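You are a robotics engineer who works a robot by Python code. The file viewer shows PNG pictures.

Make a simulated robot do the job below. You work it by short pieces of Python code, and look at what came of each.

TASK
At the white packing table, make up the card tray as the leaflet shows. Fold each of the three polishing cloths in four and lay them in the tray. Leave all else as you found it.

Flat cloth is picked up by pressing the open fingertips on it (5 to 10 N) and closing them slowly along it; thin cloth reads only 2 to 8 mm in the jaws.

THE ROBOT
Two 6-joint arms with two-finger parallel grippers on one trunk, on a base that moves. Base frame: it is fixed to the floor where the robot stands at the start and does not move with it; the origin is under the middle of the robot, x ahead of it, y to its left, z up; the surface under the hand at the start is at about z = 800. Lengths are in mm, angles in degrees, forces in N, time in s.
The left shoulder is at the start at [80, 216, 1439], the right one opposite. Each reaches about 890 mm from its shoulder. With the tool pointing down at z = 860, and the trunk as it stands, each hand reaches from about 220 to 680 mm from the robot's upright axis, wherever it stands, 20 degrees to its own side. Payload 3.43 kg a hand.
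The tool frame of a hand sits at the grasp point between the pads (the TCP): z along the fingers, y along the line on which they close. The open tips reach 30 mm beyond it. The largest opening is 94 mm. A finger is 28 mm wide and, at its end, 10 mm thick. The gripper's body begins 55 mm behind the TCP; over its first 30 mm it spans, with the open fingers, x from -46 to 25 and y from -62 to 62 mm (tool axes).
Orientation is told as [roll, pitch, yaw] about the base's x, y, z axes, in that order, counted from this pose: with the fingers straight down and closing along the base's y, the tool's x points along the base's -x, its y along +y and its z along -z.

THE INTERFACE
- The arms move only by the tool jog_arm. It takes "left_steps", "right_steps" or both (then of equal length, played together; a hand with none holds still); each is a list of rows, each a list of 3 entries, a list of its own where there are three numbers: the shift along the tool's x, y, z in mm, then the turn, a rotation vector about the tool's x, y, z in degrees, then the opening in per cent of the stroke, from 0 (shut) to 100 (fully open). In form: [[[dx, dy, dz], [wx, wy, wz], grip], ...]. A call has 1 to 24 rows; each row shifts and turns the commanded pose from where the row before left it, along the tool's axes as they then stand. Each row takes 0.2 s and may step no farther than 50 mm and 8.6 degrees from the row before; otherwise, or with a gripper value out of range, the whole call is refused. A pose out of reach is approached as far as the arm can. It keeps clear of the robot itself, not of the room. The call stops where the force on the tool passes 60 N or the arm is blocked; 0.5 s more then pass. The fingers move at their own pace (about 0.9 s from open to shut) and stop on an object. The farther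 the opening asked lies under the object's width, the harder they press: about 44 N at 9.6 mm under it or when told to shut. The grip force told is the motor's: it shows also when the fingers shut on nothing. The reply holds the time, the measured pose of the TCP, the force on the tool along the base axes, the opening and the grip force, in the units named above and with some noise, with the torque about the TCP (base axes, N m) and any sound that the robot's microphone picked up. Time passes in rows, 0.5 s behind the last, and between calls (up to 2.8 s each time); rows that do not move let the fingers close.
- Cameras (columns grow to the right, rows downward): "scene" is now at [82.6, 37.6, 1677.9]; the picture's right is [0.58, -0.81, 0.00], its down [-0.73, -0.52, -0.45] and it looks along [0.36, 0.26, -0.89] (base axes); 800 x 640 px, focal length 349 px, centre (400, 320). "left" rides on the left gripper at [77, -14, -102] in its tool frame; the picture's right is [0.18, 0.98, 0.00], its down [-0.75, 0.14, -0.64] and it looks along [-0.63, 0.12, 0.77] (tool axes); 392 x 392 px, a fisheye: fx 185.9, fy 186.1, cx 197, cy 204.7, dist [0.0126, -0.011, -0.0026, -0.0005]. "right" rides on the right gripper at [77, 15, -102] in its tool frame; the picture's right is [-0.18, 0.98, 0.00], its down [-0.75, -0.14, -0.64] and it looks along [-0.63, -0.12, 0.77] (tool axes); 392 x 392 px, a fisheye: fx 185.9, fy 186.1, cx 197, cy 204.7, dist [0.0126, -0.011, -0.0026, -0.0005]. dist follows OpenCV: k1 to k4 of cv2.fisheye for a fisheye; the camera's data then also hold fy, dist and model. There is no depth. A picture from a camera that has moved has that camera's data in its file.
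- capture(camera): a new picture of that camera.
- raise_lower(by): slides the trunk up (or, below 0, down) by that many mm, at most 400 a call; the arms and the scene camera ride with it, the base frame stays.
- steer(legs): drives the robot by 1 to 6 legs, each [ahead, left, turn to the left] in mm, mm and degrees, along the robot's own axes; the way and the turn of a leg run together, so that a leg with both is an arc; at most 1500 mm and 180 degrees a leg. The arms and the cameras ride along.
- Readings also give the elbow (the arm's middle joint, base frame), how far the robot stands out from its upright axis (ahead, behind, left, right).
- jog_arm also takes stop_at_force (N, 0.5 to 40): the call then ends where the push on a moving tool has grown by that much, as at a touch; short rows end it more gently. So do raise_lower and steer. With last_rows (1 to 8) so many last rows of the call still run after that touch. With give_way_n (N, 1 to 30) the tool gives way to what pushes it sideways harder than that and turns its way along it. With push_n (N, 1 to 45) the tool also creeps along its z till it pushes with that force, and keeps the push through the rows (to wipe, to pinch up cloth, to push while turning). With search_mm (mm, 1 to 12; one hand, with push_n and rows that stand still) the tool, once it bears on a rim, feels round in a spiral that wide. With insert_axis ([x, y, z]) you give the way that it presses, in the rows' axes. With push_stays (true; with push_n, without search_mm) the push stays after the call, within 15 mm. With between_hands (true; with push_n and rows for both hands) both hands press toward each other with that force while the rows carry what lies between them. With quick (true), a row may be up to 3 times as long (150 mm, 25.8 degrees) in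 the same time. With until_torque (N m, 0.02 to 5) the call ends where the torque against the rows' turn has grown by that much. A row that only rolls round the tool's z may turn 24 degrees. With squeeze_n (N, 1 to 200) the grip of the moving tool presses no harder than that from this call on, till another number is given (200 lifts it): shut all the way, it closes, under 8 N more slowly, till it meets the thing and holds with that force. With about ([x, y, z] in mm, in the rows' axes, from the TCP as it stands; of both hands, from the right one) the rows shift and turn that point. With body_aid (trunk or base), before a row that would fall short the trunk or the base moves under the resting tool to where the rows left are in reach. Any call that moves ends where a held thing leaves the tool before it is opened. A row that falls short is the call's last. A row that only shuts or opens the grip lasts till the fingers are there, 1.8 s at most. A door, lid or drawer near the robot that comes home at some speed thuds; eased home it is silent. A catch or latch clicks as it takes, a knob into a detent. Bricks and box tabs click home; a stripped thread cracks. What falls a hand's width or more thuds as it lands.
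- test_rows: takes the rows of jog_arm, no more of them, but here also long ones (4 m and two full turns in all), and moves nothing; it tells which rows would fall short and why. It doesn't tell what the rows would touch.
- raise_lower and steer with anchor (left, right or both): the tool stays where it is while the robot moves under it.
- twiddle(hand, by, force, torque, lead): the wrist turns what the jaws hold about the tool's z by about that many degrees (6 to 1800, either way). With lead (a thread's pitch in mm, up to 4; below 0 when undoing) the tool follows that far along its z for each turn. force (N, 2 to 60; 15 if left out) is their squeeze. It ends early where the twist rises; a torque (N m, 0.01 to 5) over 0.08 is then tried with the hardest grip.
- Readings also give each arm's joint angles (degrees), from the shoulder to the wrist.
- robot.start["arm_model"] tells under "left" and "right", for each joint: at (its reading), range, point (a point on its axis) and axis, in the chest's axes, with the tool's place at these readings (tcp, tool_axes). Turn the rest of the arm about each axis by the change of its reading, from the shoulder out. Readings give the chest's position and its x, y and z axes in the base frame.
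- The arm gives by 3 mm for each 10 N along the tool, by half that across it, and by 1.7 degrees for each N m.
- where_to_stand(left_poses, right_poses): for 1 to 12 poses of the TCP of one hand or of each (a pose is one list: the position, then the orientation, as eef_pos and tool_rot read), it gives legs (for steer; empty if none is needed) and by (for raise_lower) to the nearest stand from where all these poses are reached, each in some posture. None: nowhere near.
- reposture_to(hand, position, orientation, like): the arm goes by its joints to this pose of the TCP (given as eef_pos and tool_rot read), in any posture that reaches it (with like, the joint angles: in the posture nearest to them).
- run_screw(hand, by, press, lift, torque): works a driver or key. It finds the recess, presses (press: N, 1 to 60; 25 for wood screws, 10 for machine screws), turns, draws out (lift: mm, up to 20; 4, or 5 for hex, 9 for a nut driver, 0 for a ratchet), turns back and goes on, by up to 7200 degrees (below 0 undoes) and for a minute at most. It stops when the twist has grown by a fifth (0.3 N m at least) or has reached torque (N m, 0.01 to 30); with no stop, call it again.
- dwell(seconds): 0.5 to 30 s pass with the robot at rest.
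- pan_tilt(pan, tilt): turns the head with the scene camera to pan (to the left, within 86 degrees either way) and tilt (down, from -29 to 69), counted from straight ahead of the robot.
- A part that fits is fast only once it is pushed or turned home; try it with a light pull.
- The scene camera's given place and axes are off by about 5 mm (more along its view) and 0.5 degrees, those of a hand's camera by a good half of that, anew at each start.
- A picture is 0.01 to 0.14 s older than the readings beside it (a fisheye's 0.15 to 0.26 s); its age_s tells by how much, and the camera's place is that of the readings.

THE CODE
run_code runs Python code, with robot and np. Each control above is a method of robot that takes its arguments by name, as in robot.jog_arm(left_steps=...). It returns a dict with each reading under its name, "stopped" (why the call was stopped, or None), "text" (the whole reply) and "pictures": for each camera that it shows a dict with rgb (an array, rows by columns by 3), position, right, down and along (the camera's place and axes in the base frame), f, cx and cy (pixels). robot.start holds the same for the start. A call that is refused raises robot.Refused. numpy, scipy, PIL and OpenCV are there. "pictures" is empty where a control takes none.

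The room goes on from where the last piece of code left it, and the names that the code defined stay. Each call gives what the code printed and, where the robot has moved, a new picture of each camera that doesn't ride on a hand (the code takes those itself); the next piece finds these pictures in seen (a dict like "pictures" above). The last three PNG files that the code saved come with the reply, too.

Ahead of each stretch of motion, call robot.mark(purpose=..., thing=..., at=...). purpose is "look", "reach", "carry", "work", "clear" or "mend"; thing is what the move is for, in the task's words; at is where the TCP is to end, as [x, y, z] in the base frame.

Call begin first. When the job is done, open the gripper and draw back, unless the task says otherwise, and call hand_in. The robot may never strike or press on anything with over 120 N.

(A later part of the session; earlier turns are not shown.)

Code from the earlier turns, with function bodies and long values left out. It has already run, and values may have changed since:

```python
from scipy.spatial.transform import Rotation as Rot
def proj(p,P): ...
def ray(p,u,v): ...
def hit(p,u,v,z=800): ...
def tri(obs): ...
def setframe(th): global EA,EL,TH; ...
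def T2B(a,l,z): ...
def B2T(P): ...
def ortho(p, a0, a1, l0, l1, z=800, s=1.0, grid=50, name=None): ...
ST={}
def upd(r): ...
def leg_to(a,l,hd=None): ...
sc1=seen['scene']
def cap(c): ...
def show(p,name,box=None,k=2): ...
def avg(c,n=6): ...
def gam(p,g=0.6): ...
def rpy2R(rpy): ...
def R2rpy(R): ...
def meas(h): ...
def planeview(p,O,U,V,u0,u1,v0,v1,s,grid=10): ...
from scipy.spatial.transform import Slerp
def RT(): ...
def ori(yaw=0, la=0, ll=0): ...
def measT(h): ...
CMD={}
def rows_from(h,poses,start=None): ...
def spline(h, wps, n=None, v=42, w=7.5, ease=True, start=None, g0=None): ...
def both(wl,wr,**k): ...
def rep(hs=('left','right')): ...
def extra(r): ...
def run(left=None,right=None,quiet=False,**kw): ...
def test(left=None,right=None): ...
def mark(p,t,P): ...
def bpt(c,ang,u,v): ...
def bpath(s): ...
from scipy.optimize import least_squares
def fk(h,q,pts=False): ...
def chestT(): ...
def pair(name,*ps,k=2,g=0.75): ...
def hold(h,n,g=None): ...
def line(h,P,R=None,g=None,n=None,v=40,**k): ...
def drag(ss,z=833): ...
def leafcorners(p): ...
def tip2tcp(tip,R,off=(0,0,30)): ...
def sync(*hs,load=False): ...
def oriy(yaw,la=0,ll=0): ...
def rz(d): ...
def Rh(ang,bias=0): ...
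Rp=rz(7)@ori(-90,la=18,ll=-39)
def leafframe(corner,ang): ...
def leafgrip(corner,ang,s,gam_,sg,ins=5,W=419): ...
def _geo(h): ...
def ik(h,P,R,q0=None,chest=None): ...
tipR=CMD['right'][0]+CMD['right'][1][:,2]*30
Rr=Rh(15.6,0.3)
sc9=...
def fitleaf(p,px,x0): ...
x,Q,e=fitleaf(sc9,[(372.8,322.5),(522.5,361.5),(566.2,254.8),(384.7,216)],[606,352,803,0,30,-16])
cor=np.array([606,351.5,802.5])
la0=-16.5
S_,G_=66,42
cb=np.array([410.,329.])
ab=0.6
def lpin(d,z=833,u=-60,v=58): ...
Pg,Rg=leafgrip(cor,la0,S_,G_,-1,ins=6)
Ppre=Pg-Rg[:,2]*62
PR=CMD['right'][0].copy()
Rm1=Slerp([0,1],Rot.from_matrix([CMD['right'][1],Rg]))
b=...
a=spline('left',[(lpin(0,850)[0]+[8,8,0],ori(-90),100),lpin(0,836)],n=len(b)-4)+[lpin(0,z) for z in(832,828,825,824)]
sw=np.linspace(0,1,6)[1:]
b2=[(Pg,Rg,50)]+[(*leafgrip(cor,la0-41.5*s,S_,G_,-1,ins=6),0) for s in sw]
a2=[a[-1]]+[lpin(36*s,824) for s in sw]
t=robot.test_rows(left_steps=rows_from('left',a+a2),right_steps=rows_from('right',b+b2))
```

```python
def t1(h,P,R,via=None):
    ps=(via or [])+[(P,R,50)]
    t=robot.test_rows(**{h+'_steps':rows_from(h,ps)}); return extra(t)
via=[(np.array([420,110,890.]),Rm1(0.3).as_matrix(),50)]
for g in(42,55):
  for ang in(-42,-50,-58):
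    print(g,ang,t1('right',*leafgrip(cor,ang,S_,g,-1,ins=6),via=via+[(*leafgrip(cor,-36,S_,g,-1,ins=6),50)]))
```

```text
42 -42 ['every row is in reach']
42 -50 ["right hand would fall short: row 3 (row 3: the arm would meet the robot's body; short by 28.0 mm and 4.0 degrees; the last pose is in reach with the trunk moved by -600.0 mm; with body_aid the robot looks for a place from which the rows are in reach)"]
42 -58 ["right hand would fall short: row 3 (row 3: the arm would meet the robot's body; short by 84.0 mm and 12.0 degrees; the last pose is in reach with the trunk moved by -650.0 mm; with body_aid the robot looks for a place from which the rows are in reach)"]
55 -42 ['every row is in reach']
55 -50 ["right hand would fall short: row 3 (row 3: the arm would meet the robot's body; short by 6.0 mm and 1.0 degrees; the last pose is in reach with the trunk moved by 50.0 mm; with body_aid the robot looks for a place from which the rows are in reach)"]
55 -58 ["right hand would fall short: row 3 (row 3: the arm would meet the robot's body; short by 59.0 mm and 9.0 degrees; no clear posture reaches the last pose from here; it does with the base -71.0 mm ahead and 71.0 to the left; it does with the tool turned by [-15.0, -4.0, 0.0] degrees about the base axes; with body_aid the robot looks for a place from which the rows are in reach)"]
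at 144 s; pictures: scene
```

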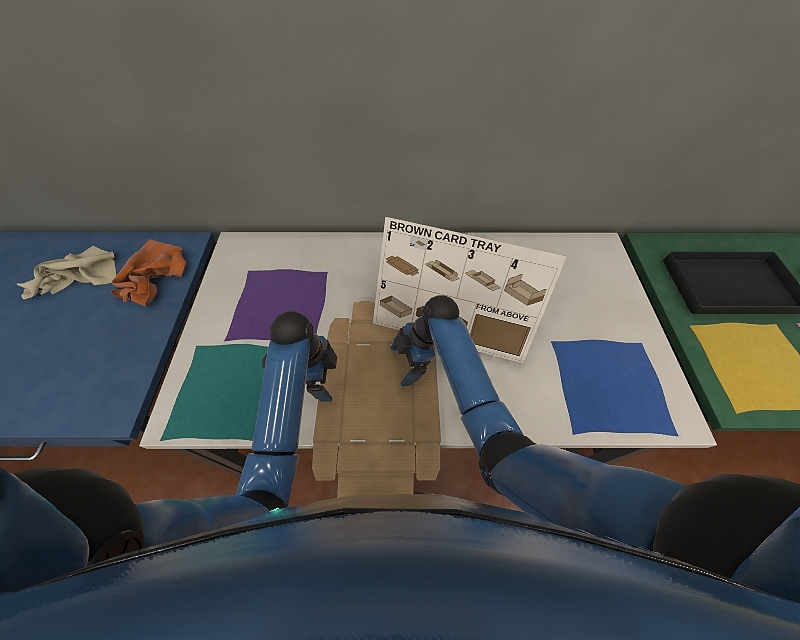

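```python
cor=np.array([581,352,802.5]); cb=np.array([385.,329.]); S_,G_=62,42
def lpin(d,z=833,u=-45,v=58):
    p0=bpt(cb,ab,u,v); t=np.radians(d); Rm=np.array([[np.cos(t),-np.sin(t)],[np.sin(t),np.cos(t)]])
    p=cor[:2]+Rm@(p0-cor[:2]); return np.array([*p,z]),ori(-90+ab+d),100
Pg,Rg=leafgrip(cor,la0,S_,G_,-1,ins=6); Ppre=Pg-Rg[:,2]*58
b0=line('right',PR+[-25,0,0],n=3)
Rm1=Slerp([0,1],Rot.from_matrix([CMD['right'][1],Rg]))
b=spline('right',[(PR+[-33,-10,28],Rm1(0.03).as_matrix(),50),([395,110,862],Rm1(0.3).as_matrix(),50),([405,-70,868],Rm1(0.62).as_matrix(),50),([462,-108,882],Rm1(0.9).as_matrix(),50),(Ppre,Rg,50)],start=b0[-1][:2])
a=spline('left',[(lpin(0,850)[0]+[8,8,0],ori(-90),100),lpin(0,836)],n=len(b)-1)+[lpin(0,z) for z in(832,829,827,826)]
b2=[(Pg,Rg,50)]+[(*leafgrip(cor,la0-21*s,S_,G_,-1,ins=6),0) for s in sw]
a2=[a[-1]]+[lpin(57*s,826) for s in sw]
t=robot.test_rows(left_steps=rows_from('left',a+a2),right_steps=rows_from('right',b0+b+b2)); print(len(b0+b),extra(t))
print(max(-ik('right',*p[:2])[0][5] for p in b+b2))
```

```text
16 ['right hand would fall short: row 10, 11, 12, 13, 14, 15, 16 (row 10: joint 5 at its end (1 is at the shoulder); short by 12.0 mm and 1.0 degrees; another posture of the arm reaches the last pose; with body_aid the robot looks for a place from which the rows are in reach)']
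120.48970603175967
at 146 s; pictures: scene
```

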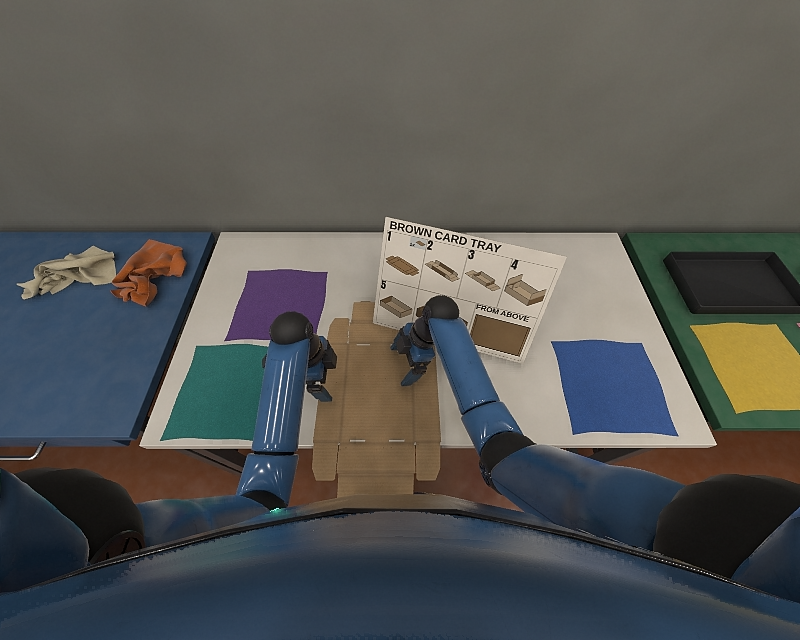

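```python
G_=36
Pg,Rg=leafgrip(cor,la0,S_,G_,-1,ins=8); O_,eL,e2,nb=leafframe(cor,la0); Ppre=Pg-eL*52
Rm1=Slerp([0,1],Rot.from_matrix([CMD['right'][1],Rg]))
Rv=oriy(0,0,0)
b=spline('right',[(PR+[-33,-10,26],Rm1(0.02).as_matrix(),50),([392,110,852],Rm1(0.15).as_matrix(),50),([400,-70,852],Rm1(0.45).as_matrix(),50),([445,-106,853],Rm1(0.75).as_matrix(),50),(Ppre,Rg,50)],start=b0[-1][:2])
a=spline('left',[(lpin(0,850)[0]+[8,8,0],ori(-90),100),lpin(0,836)],n=len(b)-1)+[lpin(0,z) for z in(832,829,827,826)]
b2=[(Pg,Rg,50)]+[(*leafgrip(cor,la0-21*s,S_,G_,-1,ins=8),0) for s in sw]
a2=[a[-1]]+[lpin(57*s,826) for s in sw]
print([(int(ik('right',*p[:2])[0][5]),int(ik('right',*p[:2])[0][3])) for p in b+b2])
def handpts(P,R,g):
    w=g*0.47
    L=[[x,y,30] for x in(-14,14) for y in(-w-10,w+10)]+[[x,y,z] for x in(-46,25) for y in(-62,62) for z in(-55,-85)]+[[x,y,z] for x in(60,100) for y in(-30,30) for z in(-85,-125)]
    return np.asarray(P)+np.array(L)@R.T
print([int(handpts(*p)[:,2].min()) for p in b+b2])
print([ (round(float((handpts(*p)@nb-O_@nb)[:4].max())), round(float((handpts(*p)@eL-O_@eL+420)[:4].max()))) for p in b])
t=robot.test_rows(left_steps=rows_from('left',a+a2),right_steps=rows_from('right',b0+b+b2)); print(len(b0+b),extra(t))
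```

```text
[(-94, 86), (-96, 90), (-99, 94), (-103, 97), (-106, 97), (-110, 94), (-113, 88), (-116, 82), (-117, 75), (-117, 65), (-114, 50), (-110, 36), (-103, 18), (-101, 12), (-104, 30), (-109, 50), (-110, 63), (-110, 73), (-109, 81), (-108, 89)]
[812, 817, 817, 817, 816, 816, 815, 814, 813, 812, 812, 812, 813, 814, 814, 814, 814, 814, 814, 814]
[(-73, 327), (-80, 304), (-85, 261), (-86, 212), (-80, 167), (-68, 123), (-55, 76), (-43, 34), (-33, 3), (-18, -15), (5, -24), (19, -20), (29, -15), (34, -11)]
17 ['right hand would fall short: row 11, 12, 13, 14, 17 (row 11: joint 5 at its end (1 is at the shoulder); short by 18.0 mm and 2.0 degrees; another posture of the arm reaches the last pose; with body_aid the robot looks for a place from which the rows are in reach)']
at 148 s; pictures: scene
```

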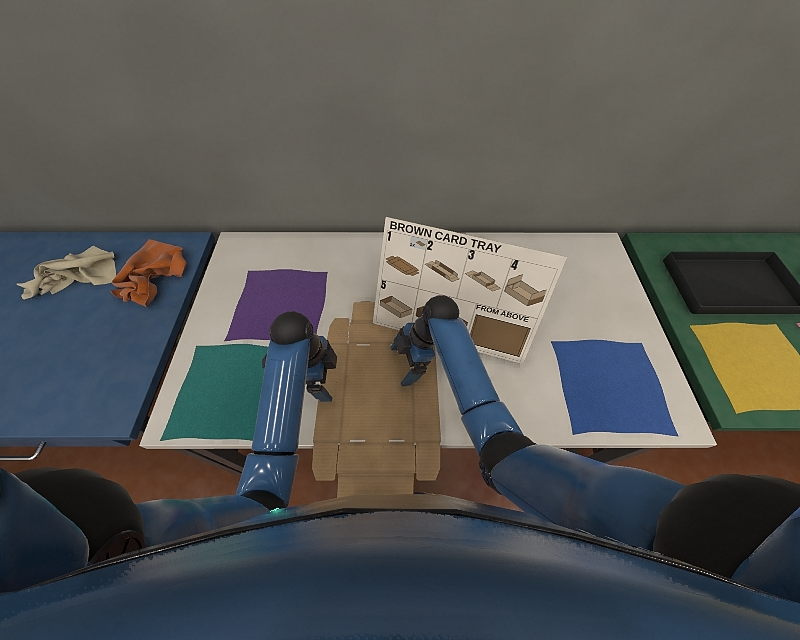

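```python
Pg,Rg=leafgrip(cor,la0,S_,G_,-1,ins=1); Ppre=Pg-eL*41
Rm1=Slerp([0,1],Rot.from_matrix([CMD['right'][1],Rg]))
fw=lambda d,R: Rot.from_euler('y',-d,degrees=True).as_matrix()@R
b=spline('right',[(PR+[-33,-10,26],Rm1(0.02).as_matrix(),45),([392,110,852],fw(4,Rm1(0.15).as_matrix()),45),([402,-66,852],fw(9,Rm1(0.45).as_matrix()),45),([447,-102,853],fw(7,Rm1(0.75).as_matrix()),45),(Ppre,Rg,45)],start=b0[-1][:2])
a=spline('left',[(lpin(0,850)[0]+[8,8,0],ori(-90),100),lpin(0,836)],n=len(b)-1)+[lpin(0,z) for z in(832,829,827,826)]
b2=[(Pg,Rg,45)]+[(*leafgrip(cor,la0-21*s,S_,G_,-1,ins=1),0) for s in sw]
print([(int(ik('right',*p[:2])[0][5]),int(ik('right',*p[:2])[0][3])) for p in b+b2])
print([ (round(float((handpts(*p)@nb-O_@nb)[:4].max())), round(float((handpts(*p)@eL-O_@eL+420)[:4].max()))) for p in b])
t=robot.test_rows(left_steps=rows_from('left',a+a2),right_steps=rows_from('right',b0+b+b2)); print(len(b0+b),extra(t))
if 'every row is in reach' in t['text']:
    mark('mend','leaflet',Ppre)
    run(a[:-3],(b0+b)[:-3])
    R9=cap('right'); L9=cap('left'); pair('h.png',L9,R9)
```

```text
[(-94, 86), (-96, 90), (-98, 95), (-100, 99), (-103, 99), (-106, 97), (-109, 93), (-112, 87), (-113, 81), (-114, 73), (-113, 60), (-111, 48), (-108, 36), (-104, 21), (-101, 12), (-104, 28), (-109, 50), (-111, 63), (-111, 73), (-110, 81), (-109, 88)]
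[(-74, 326), (-82, 304), (-87, 263), (-88, 215), (-82, 171), (-71, 129), (-57, 83), (-44, 41), (-33, 10), (-20, -8), (0, -18), (15, -18), (24, -14), (29, -10), (31, -7)]
18 ['every row is in reach']
>> None ["left joints allow a turn about the tool's z of: [100.0, -240.0]", "right joints allow a turn about the tool's z of: [280.0, -60.0]"]
left P [340.8 387.1 833.6] cmd-meas [-1.4 -0.5 -1.6] z [ 0.  0. -1.] F [-0.8 -0.1  4.4] w 93.8 gf 0.1 J [-20.6, -10.6, 0.0, 108.3, -0.2, -97.7, -69.1]
right P [ 451.2 -102.4  854.2] cmd-meas [-0.4  0.4 -1. ] z [-0.04  0.78 -0.63] F [-0.8 -0.5 -1.4] w 42.7 gf 0.0 J [39.5, 27.7, 0.0, 49.2, 38.3, -111.4, -109.5]
at 155 s; pictures: scene, h.png
```

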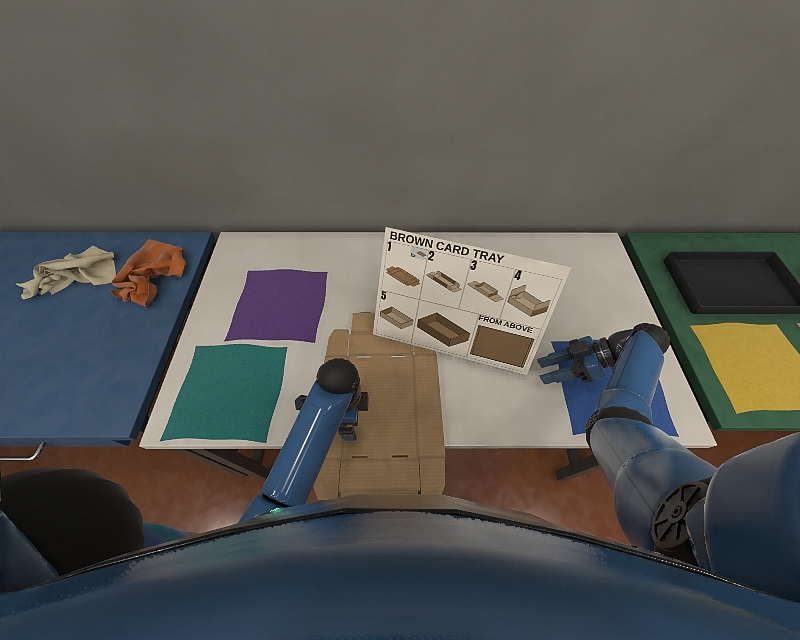

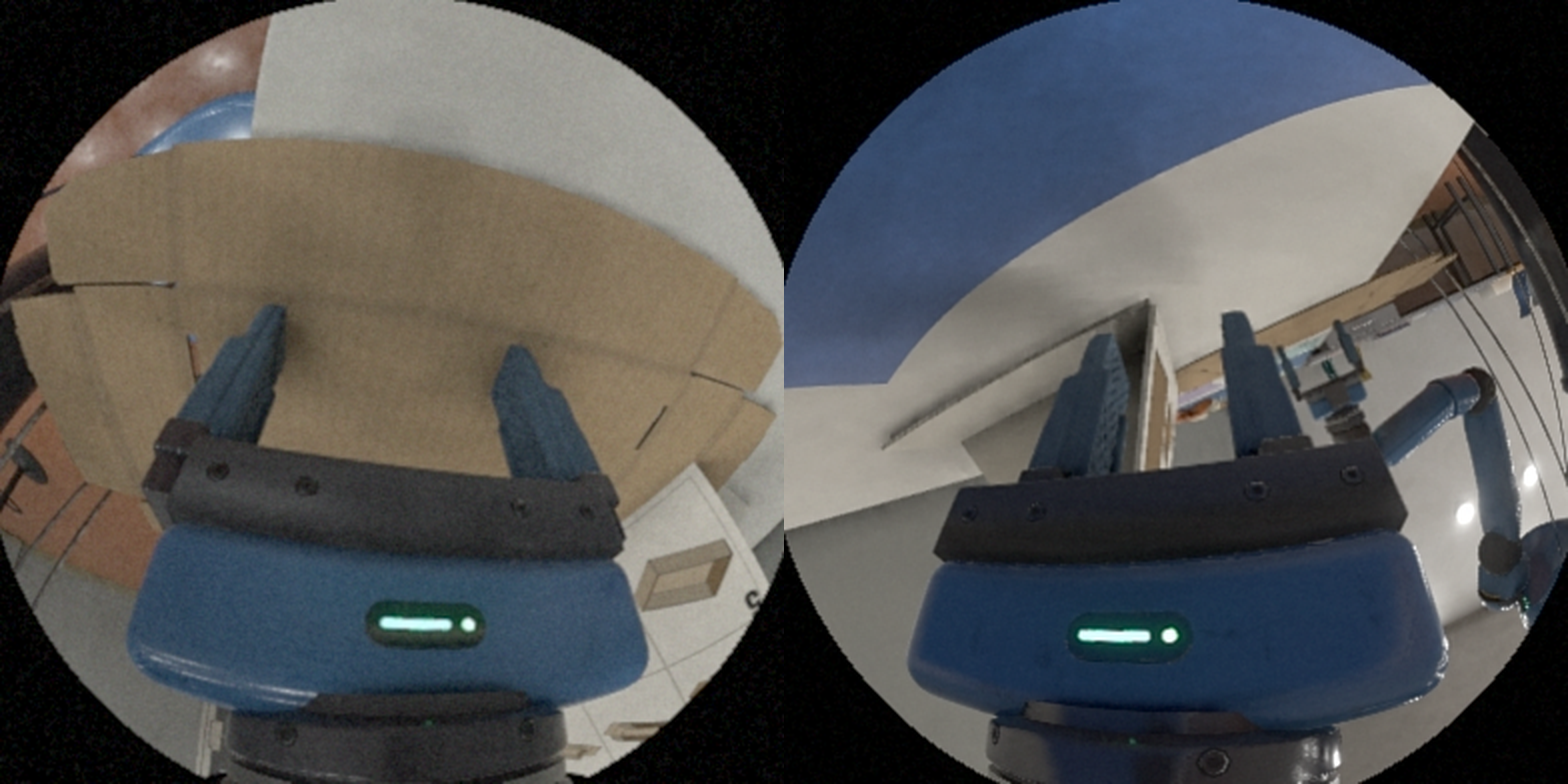

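```python
sc10=seen['scene']
show(sc10,'leaf.png',(360,215,580,390),6)
ortho(sc10,150,750,-200,520,s=1.6,grid=50,name='o1.png')
print(B2T(hit(R9,(1148-784)/2-.5,299/2-.5,802)),B2T(hit(R9,(884-784)/2-.5,447/2-.5,803)),B2T(hit(L9,695/2-.5,463/2-.5,804)))
ortho(gam(L9,.8),200,660,280,520,z=803,s=2.5,grid=20,name='o2.png')
```

```text
[457.19260293 -63.46899956 802.        ] [645.62581673 -99.6884037  803.        ] [568.01898846 348.85617525 804.        ]
at 155 s; pictures: leaf.png, o1.png, o2.png
```

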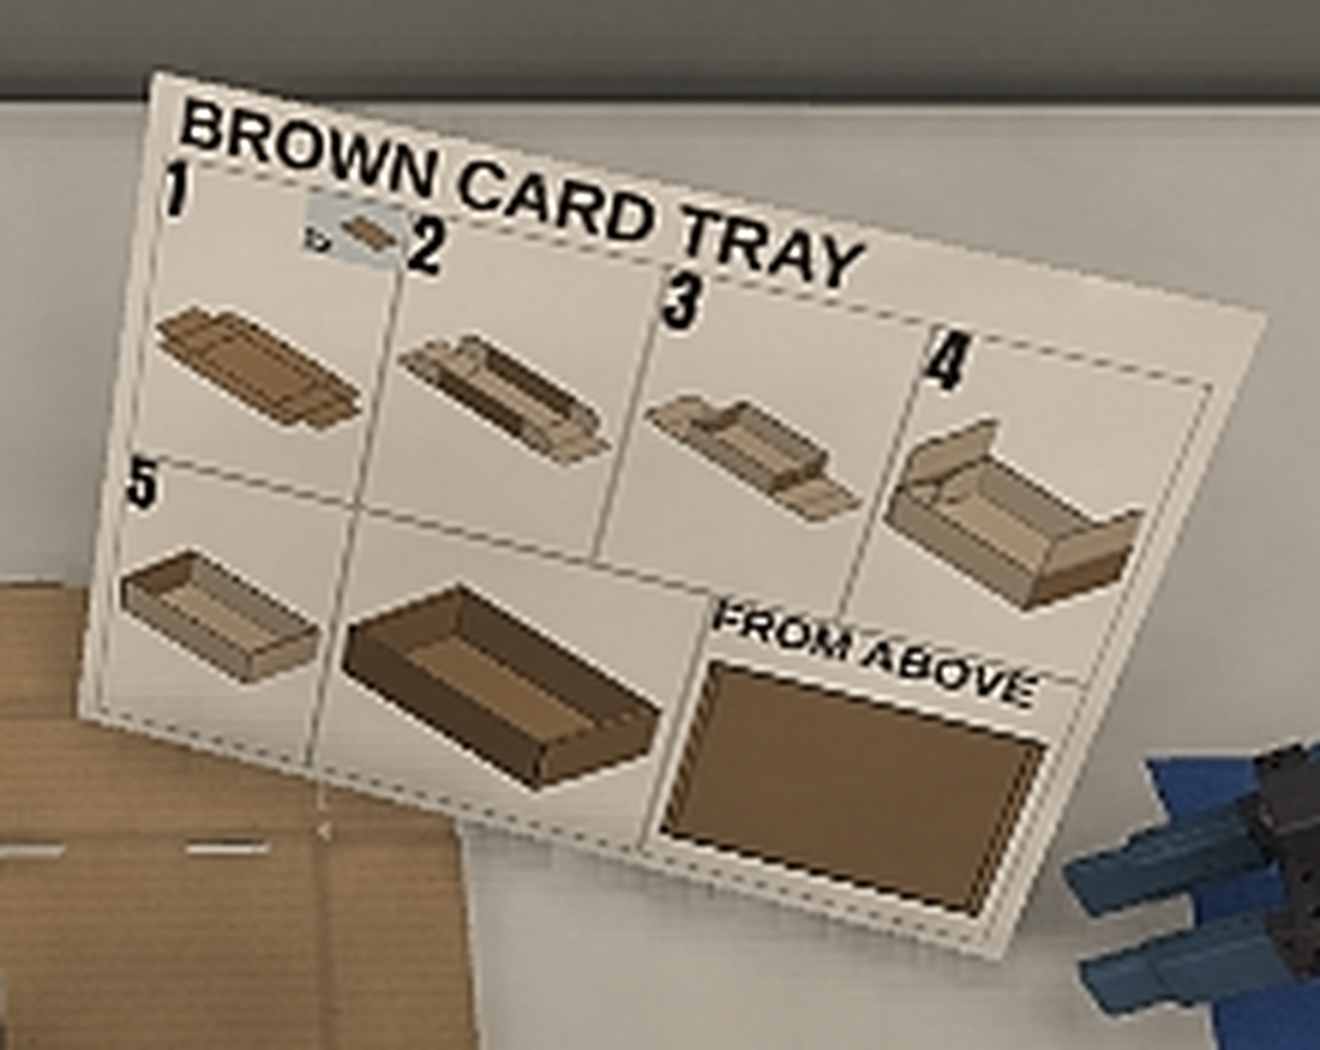

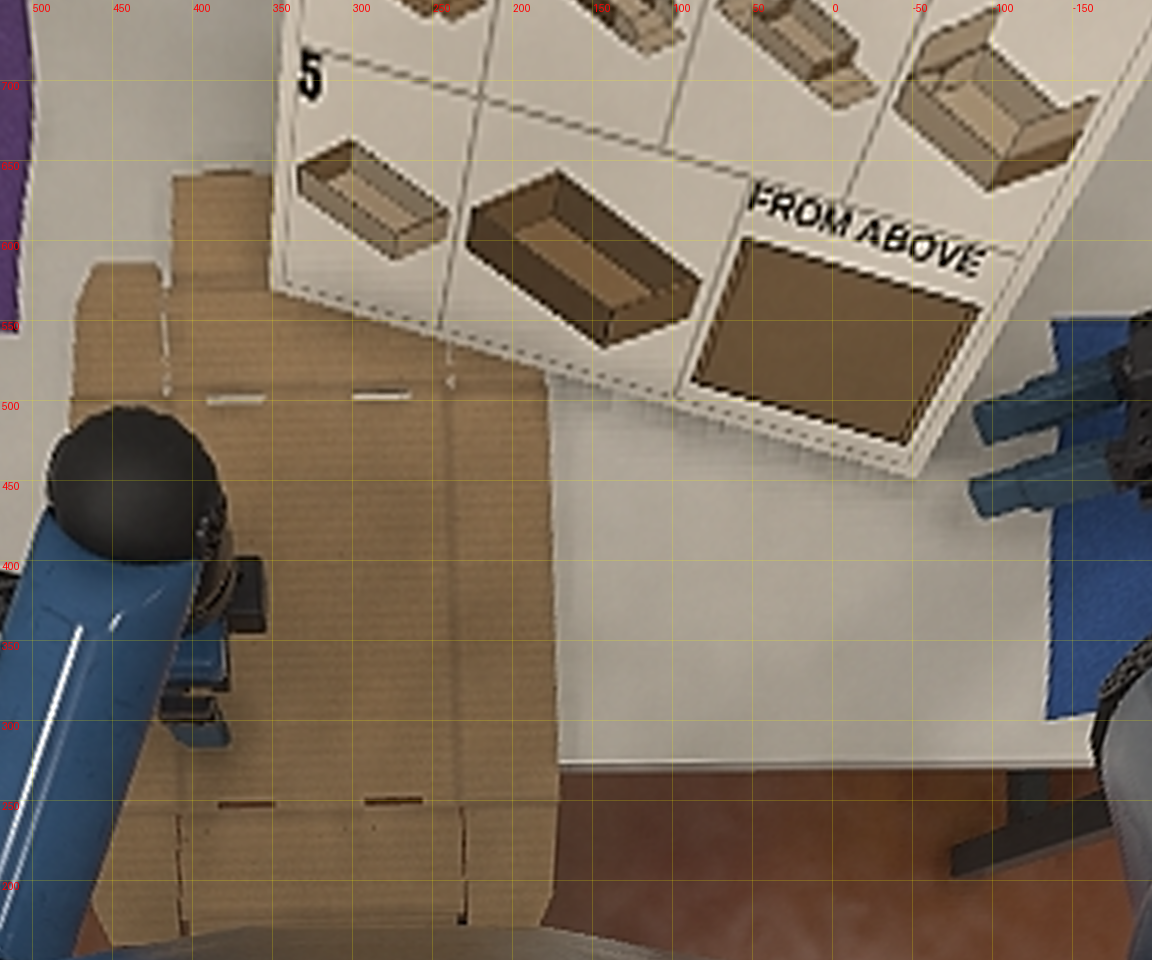

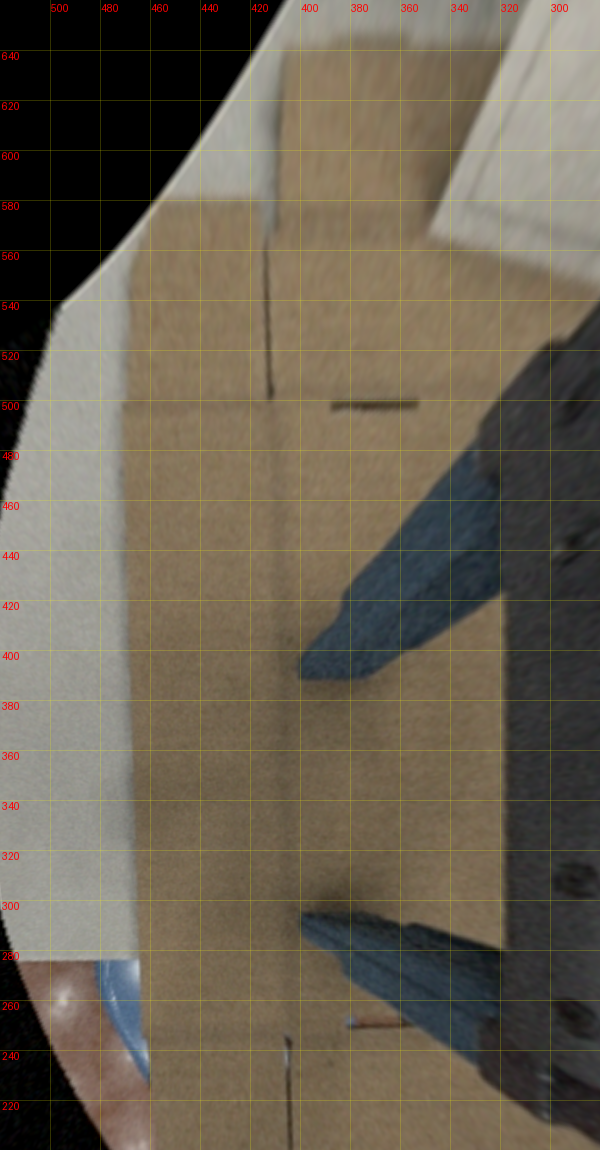

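```python
x,Q,e=fitleaf(sc10,[(372.7,334.2),(526.3,374.7),(570.8,267),(385.2,226.3)],[570,352,803,0,30,-16]); print(x,Q,e)
cor=np.array([568.5,351,803.]); la0=-15.7; LEAN=np.radians(29.5)
Pg,Rg=leafgrip(cor,la0,S_,G_,-1,ins=7); O_,eL,e2,nb=leafframe(cor,la0); Ppre=Pg-eL*46
b=spline('right',[(Ppre+eL*4,Rg,45),(Pg,Rg,45)],n=7)
PL=measT('left')[0]
a=[(np.array([PL[0],PL[1],z]),ori(-90+0.6),100) for z in(831,829,827,826,826,826,826)]
print([(int(ik('right',*p[:2])[0][5]),int(ik('right',*p[:2])[0][3])) for p in b])
mark('mend','leaflet',Pg)
run(a,b)
R9=cap('right')
run(right=hold('right',4,0)); rep(['left'])
R10=cap('right'); pair('h.png',R9,R10)
```

```text
[ 5.683e+02  3.515e+02  8.041e+02  2.000e-01  2.940e+01 -1.620e+01] [[ 568.3  351.5  804.1]
 [ 450.5  -51.6  802.5]
 [ 590.   -93.4 1061.4]
 [ 707.7  309.8 1062.9]] 0.9
[(-110, 46), (-110, 41), (-109, 35), (-106, 25), (-103, 17), (-106, 28), (-106, 33)]
>> None ["left joints allow a turn about the tool's z of: [100.0, -240.0]", "right joints allow a turn about the tool's z of: [260.0, -70.0]"]
left P [341.3 387.3 832.9] cmd-meas [-0.5 -0.2 -6.9] z [ 0.  0. -1.] F [-4.2  0.5 17.1] w 93.4 gf 0.2 J [-20.3, -10.3, 0.0, 107.9, 0.0, -97.6, -69.5]
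right P [486.4 -54.2 859.1] cmd-meas [-0.   0.3 -2.1] z [-0.06  0.86 -0.51] F [ 0.8  0.  -0.1] w 42.7 gf 0.1 J [33.9, 34.0, 0.0, 34.3, 45.4, -107.2, -94.9]
>> None ["right joints allow a turn about the tool's z of: [260.0, -70.0]"]
right P [485.8 -53.7 860.2] cmd-meas [ 0.6 -0.2 -3.2] z [-0.05  0.85 -0.52] F [-3.   1.7  6.6] w 7.0 gf 43.6 J [34.0, 33.2, 0.0, 36.0, 45.7, -107.4, -94.9]
left P [342.  386.5 833.3] cmd-meas [-1.2  0.5 -7.3] z [ 0.  0. -1.] F [ 1.  -2.9 17.3] w 93.4 gf 0.0 J [-20.4, -10.2, 0.0, 107.8, 0.0, -97.5, -69.1]
at 162 s; pictures: scene, h.png
```

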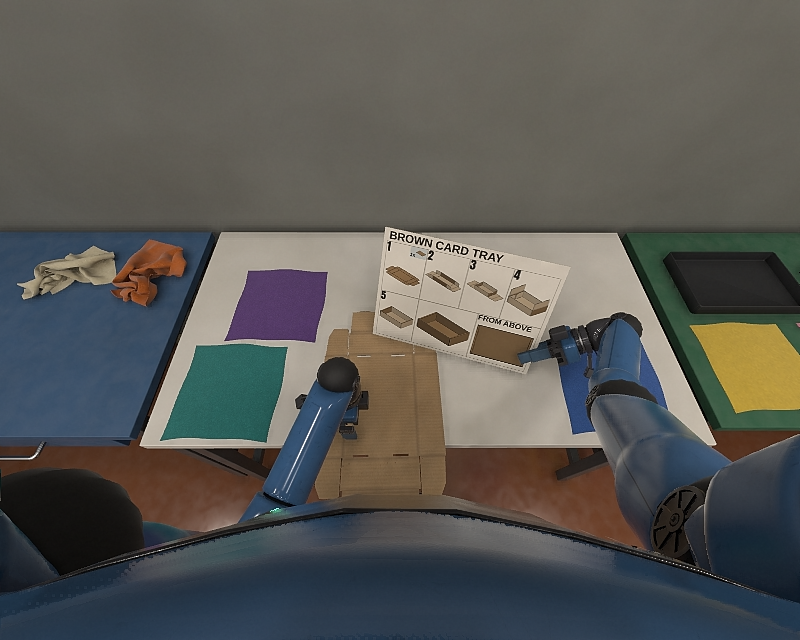

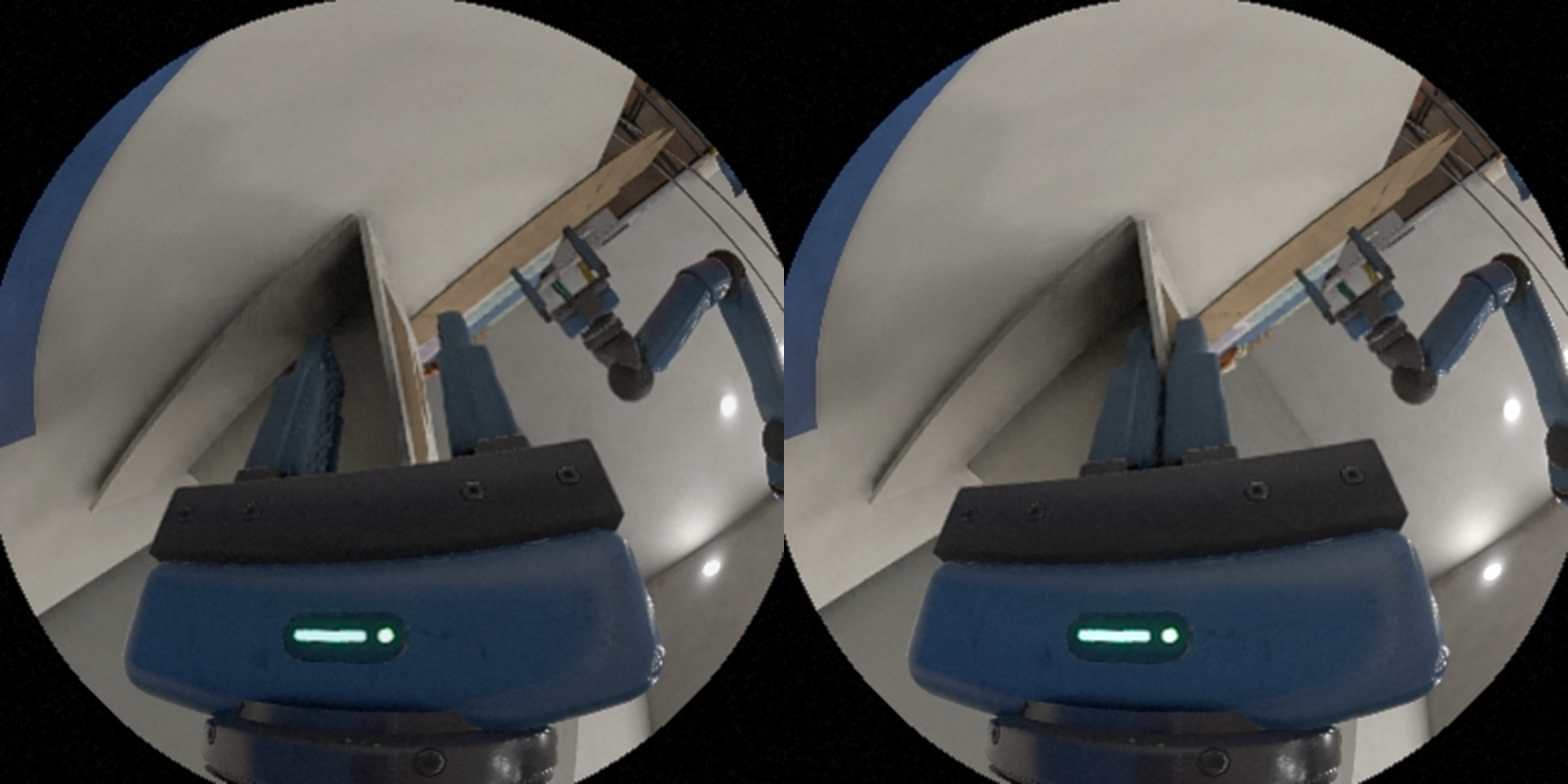

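```python
def about(P,R,c,M): return np.asarray(c)+M@(np.asarray(P)-np.asarray(c)), M@R
Pm,Rm=measT('right')
Mroll=Rot.from_rotvec(-0.6*np.array([np.cos(np.radians(la0)),np.sin(np.radians(la0)),0]),degrees=True).as_matrix()
G0=about(Pm,CMD['right'][1],cor,Mroll); print(G0[0]-Pm)
def rleaf(d): return (*about(*G0,cor,rz(-d)),0)
b=[rleaf(0)]+[rleaf(d) for d in(0.6,2,4,6.3,8.6,11,13.3,15.6,17.8,19.3,20)]
mark('mend','leaflet',b[-1][0])
r=run(right=b); rep(['left']); print(ST['right_wrist_torque'])
R10=cap('right'); L10=cap('left'); pair('h.png',L10,R10)
```

```text
[0.16819876 0.59838616 4.31120085]
>> None ["right joints allow a turn about the tool's z of: [240.0, -90.0]"]
right P [353.9  -9.7 866.7] cmd-meas [-1.1  9.2 -2.2] z [ 0.23  0.82 -0.52] F [ -0.1 -22.9  -3.9] w 7.3 gf 43.8 J [44.8, -3.2, 0.0, 89.5, 53.7, -111.9, -75.6]
left P [341.6 390.4 834.3] cmd-meas [-0.8 -3.3 -8.3] z [-0.    0.02 -1.  ] F [-0.6 16.2 22. ] w 93.8 gf 0.0 J [-20.1, -10.2, 0.0, 108.0, -0.7, -98.3, -70.1]
[0.47, -0.29, 0.58]
at 166 s; pictures: scene, h.png
```

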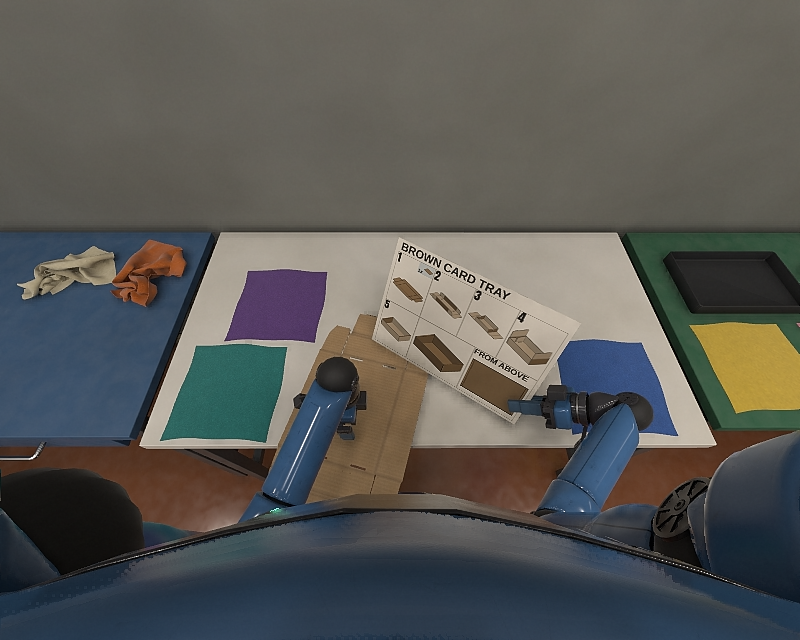

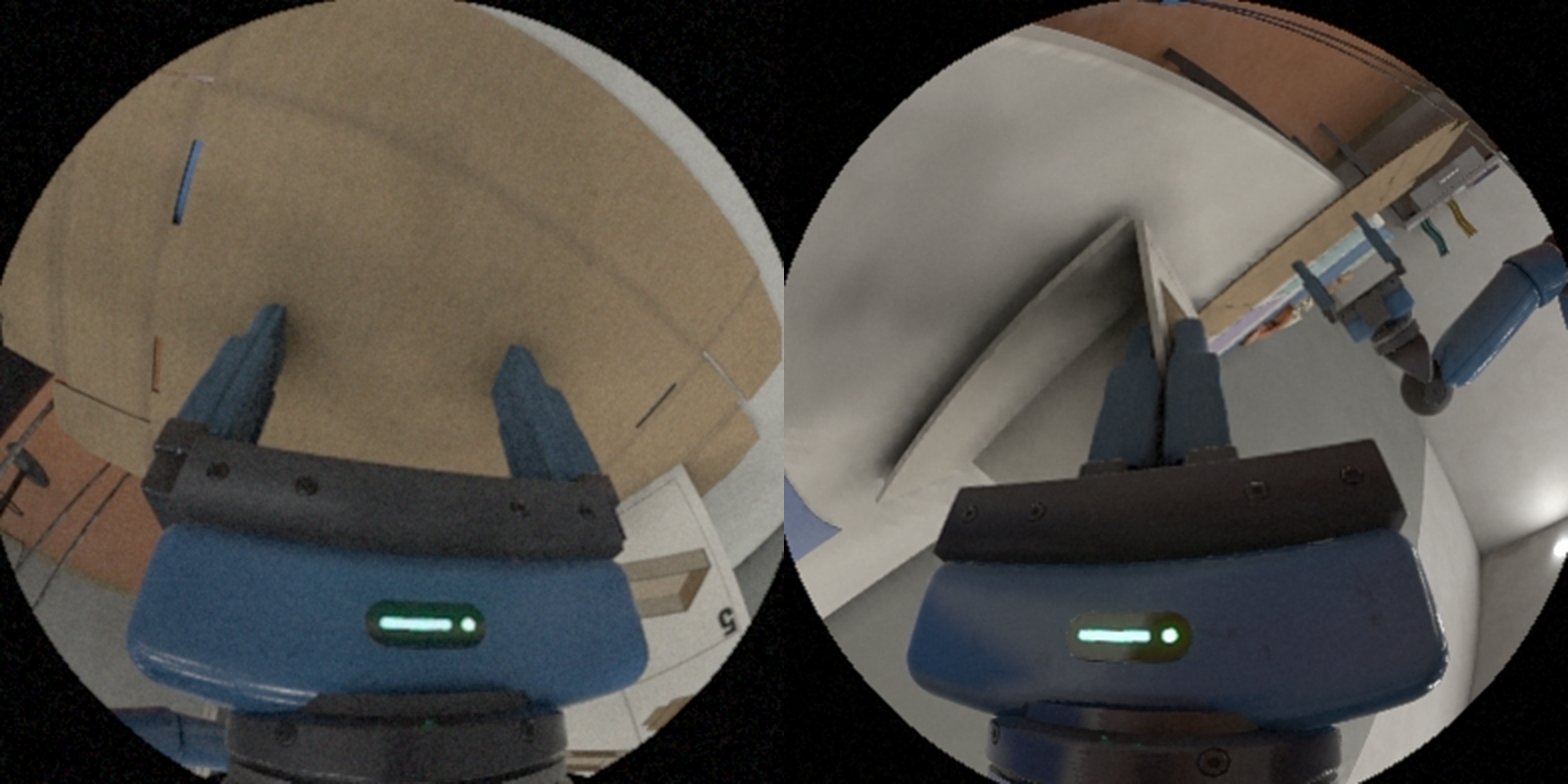

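```python
sc11=seen['scene']
ortho(sc11,150,750,-200,560,s=1.8,grid=50,name='o1.png')
R10=avg('right',4); L10=avg('left',4)
show(gam(R10,.8),'right.png',(100,80,260,200),9)
show(gam(L10,.8),'left.png',(290,160,392,290),9)
```

```text
at 172 s; pictures: o1.png, right.png, left.png
```

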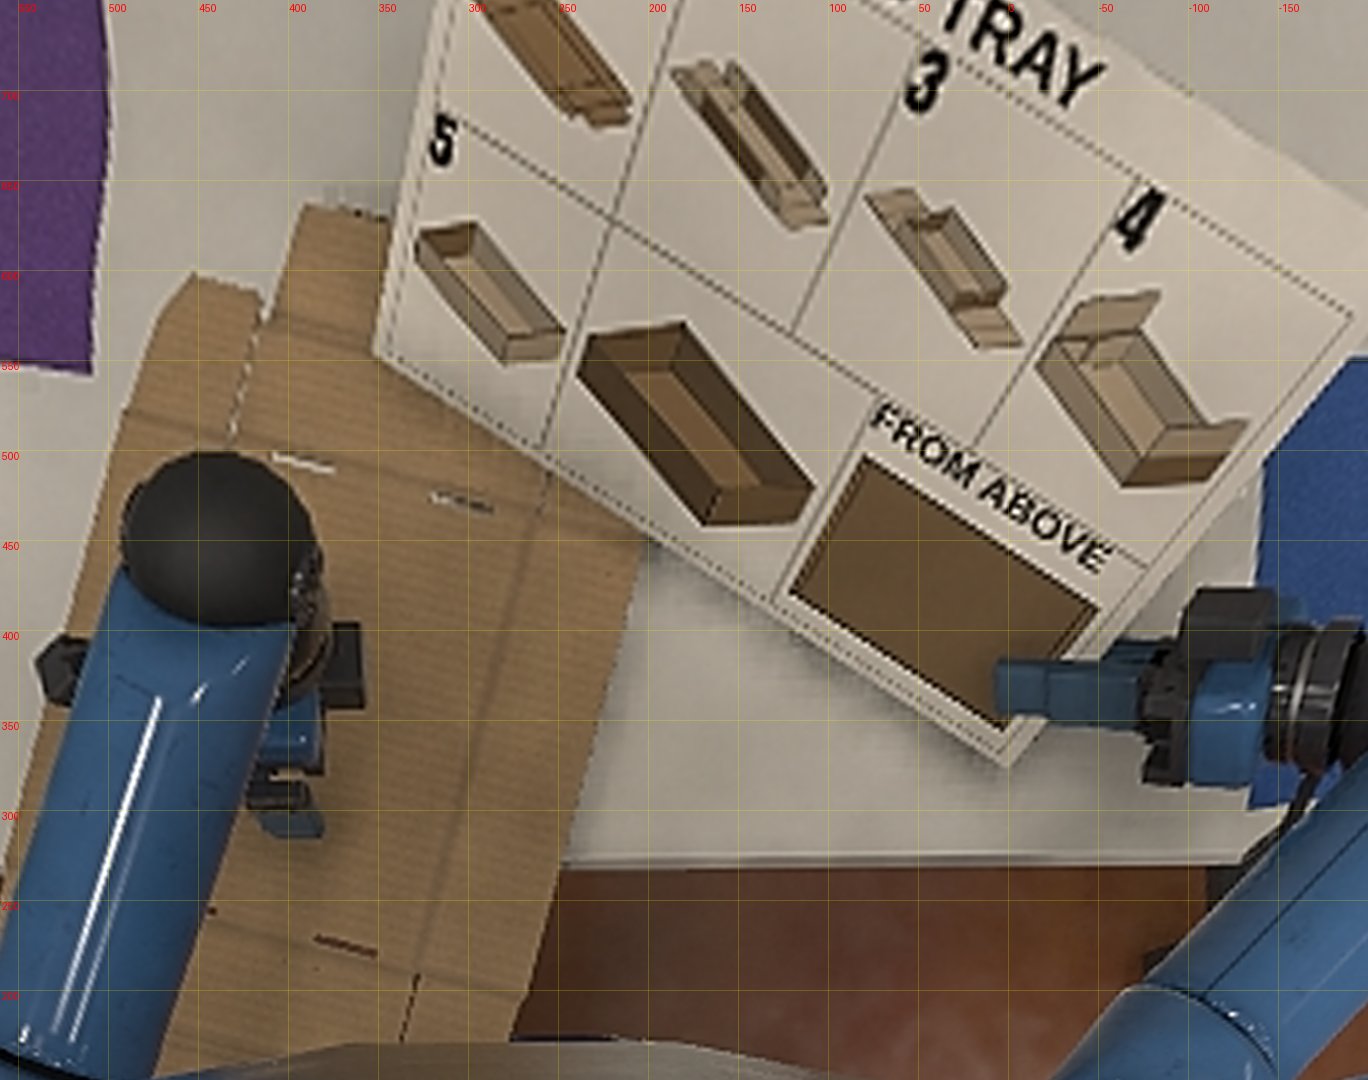

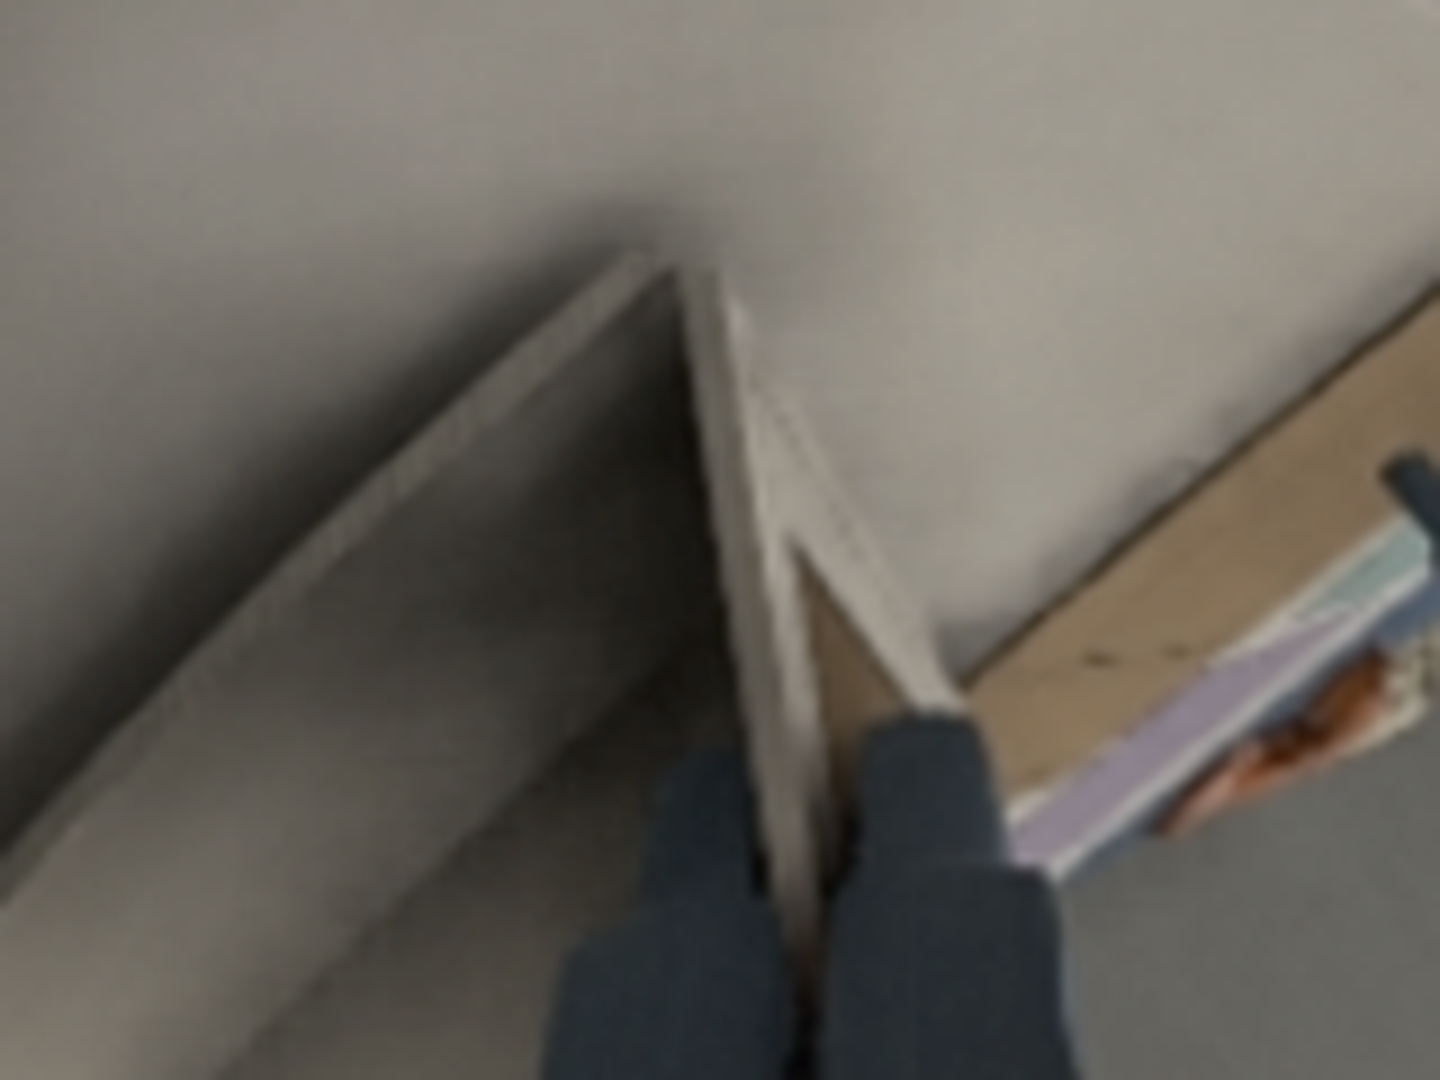

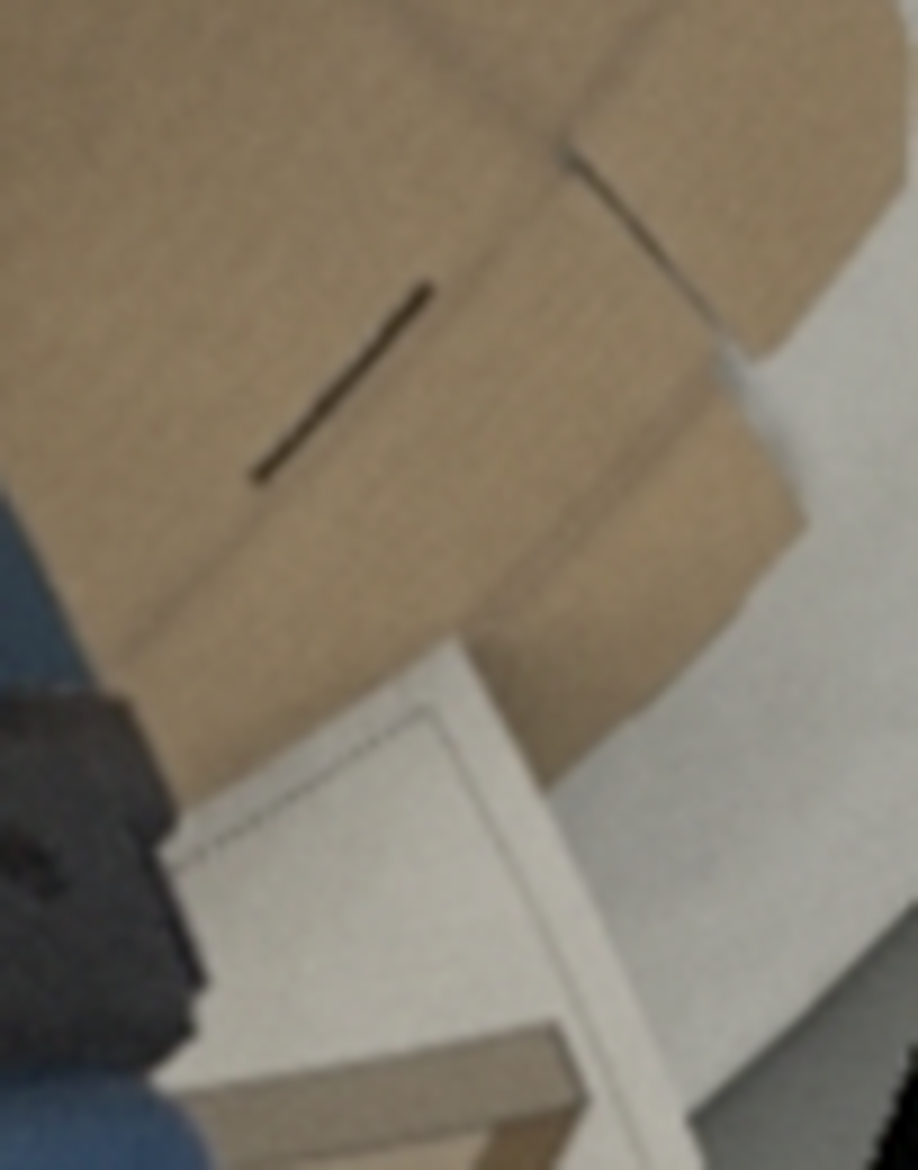

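```python
cor=np.array([553,353,803.])
Pm,Rm=measT('right'); G1=(Pm+[0,-6,-1.0],Rm)
PL=measT('left')[0]
RL=CMD['left'][1]
def rl2(d,pull=0): 
    P,R=about(*G1,cor,rz(d)); return (P+pull*np.array([-0.25,-0.97,0]),R,0)
a=[(np.array([PL[0],PL[1]-2,z]),RL,100) for z in(824,822,821,821,821,821,821)]
b=[rl2(0),rl2(0),rl2(0.7),rl2(2),rl2(3.5),rl2(5),rl2(6)]
mark('mend','leaflet',rl2(18)[0])
run(a,b); print(ST['right_wrist_torque'])
sc12=cap('scene'); ortho(sc12,150,750,-200,560,s=1.5,grid=50,name='o1.png')
```

```text
>> None ["left joints allow a turn about the tool's z of: [100.0, -240.0]", "right joints allow a turn about the tool's z of: [250.0, -90.0]"]
left P [345.5 382.2 833.9] cmd-meas [ -3.9   6.2 -12.9] z [ 0.01 -0.02 -1.  ] F [  1.9 -19.2  27.9] w 93.4 gf 0.0 J [-20.6, -9.9, 0.0, 107.7, 0.6, -96.9, -69.2]
right P [390.4 -24.5 863. ] cmd-meas [  3.1 -10.    2.7] z [ 0.14  0.85 -0.51] F [-4.9 22.9 -2.6] w 7.0 gf 43.9 J [41.4, 6.1, 0.0, 77.5, 52.9, -113.0, -78.6]
[0.03, 0.43, -0.39]
at 175 s; pictures: scene, o1.png
```

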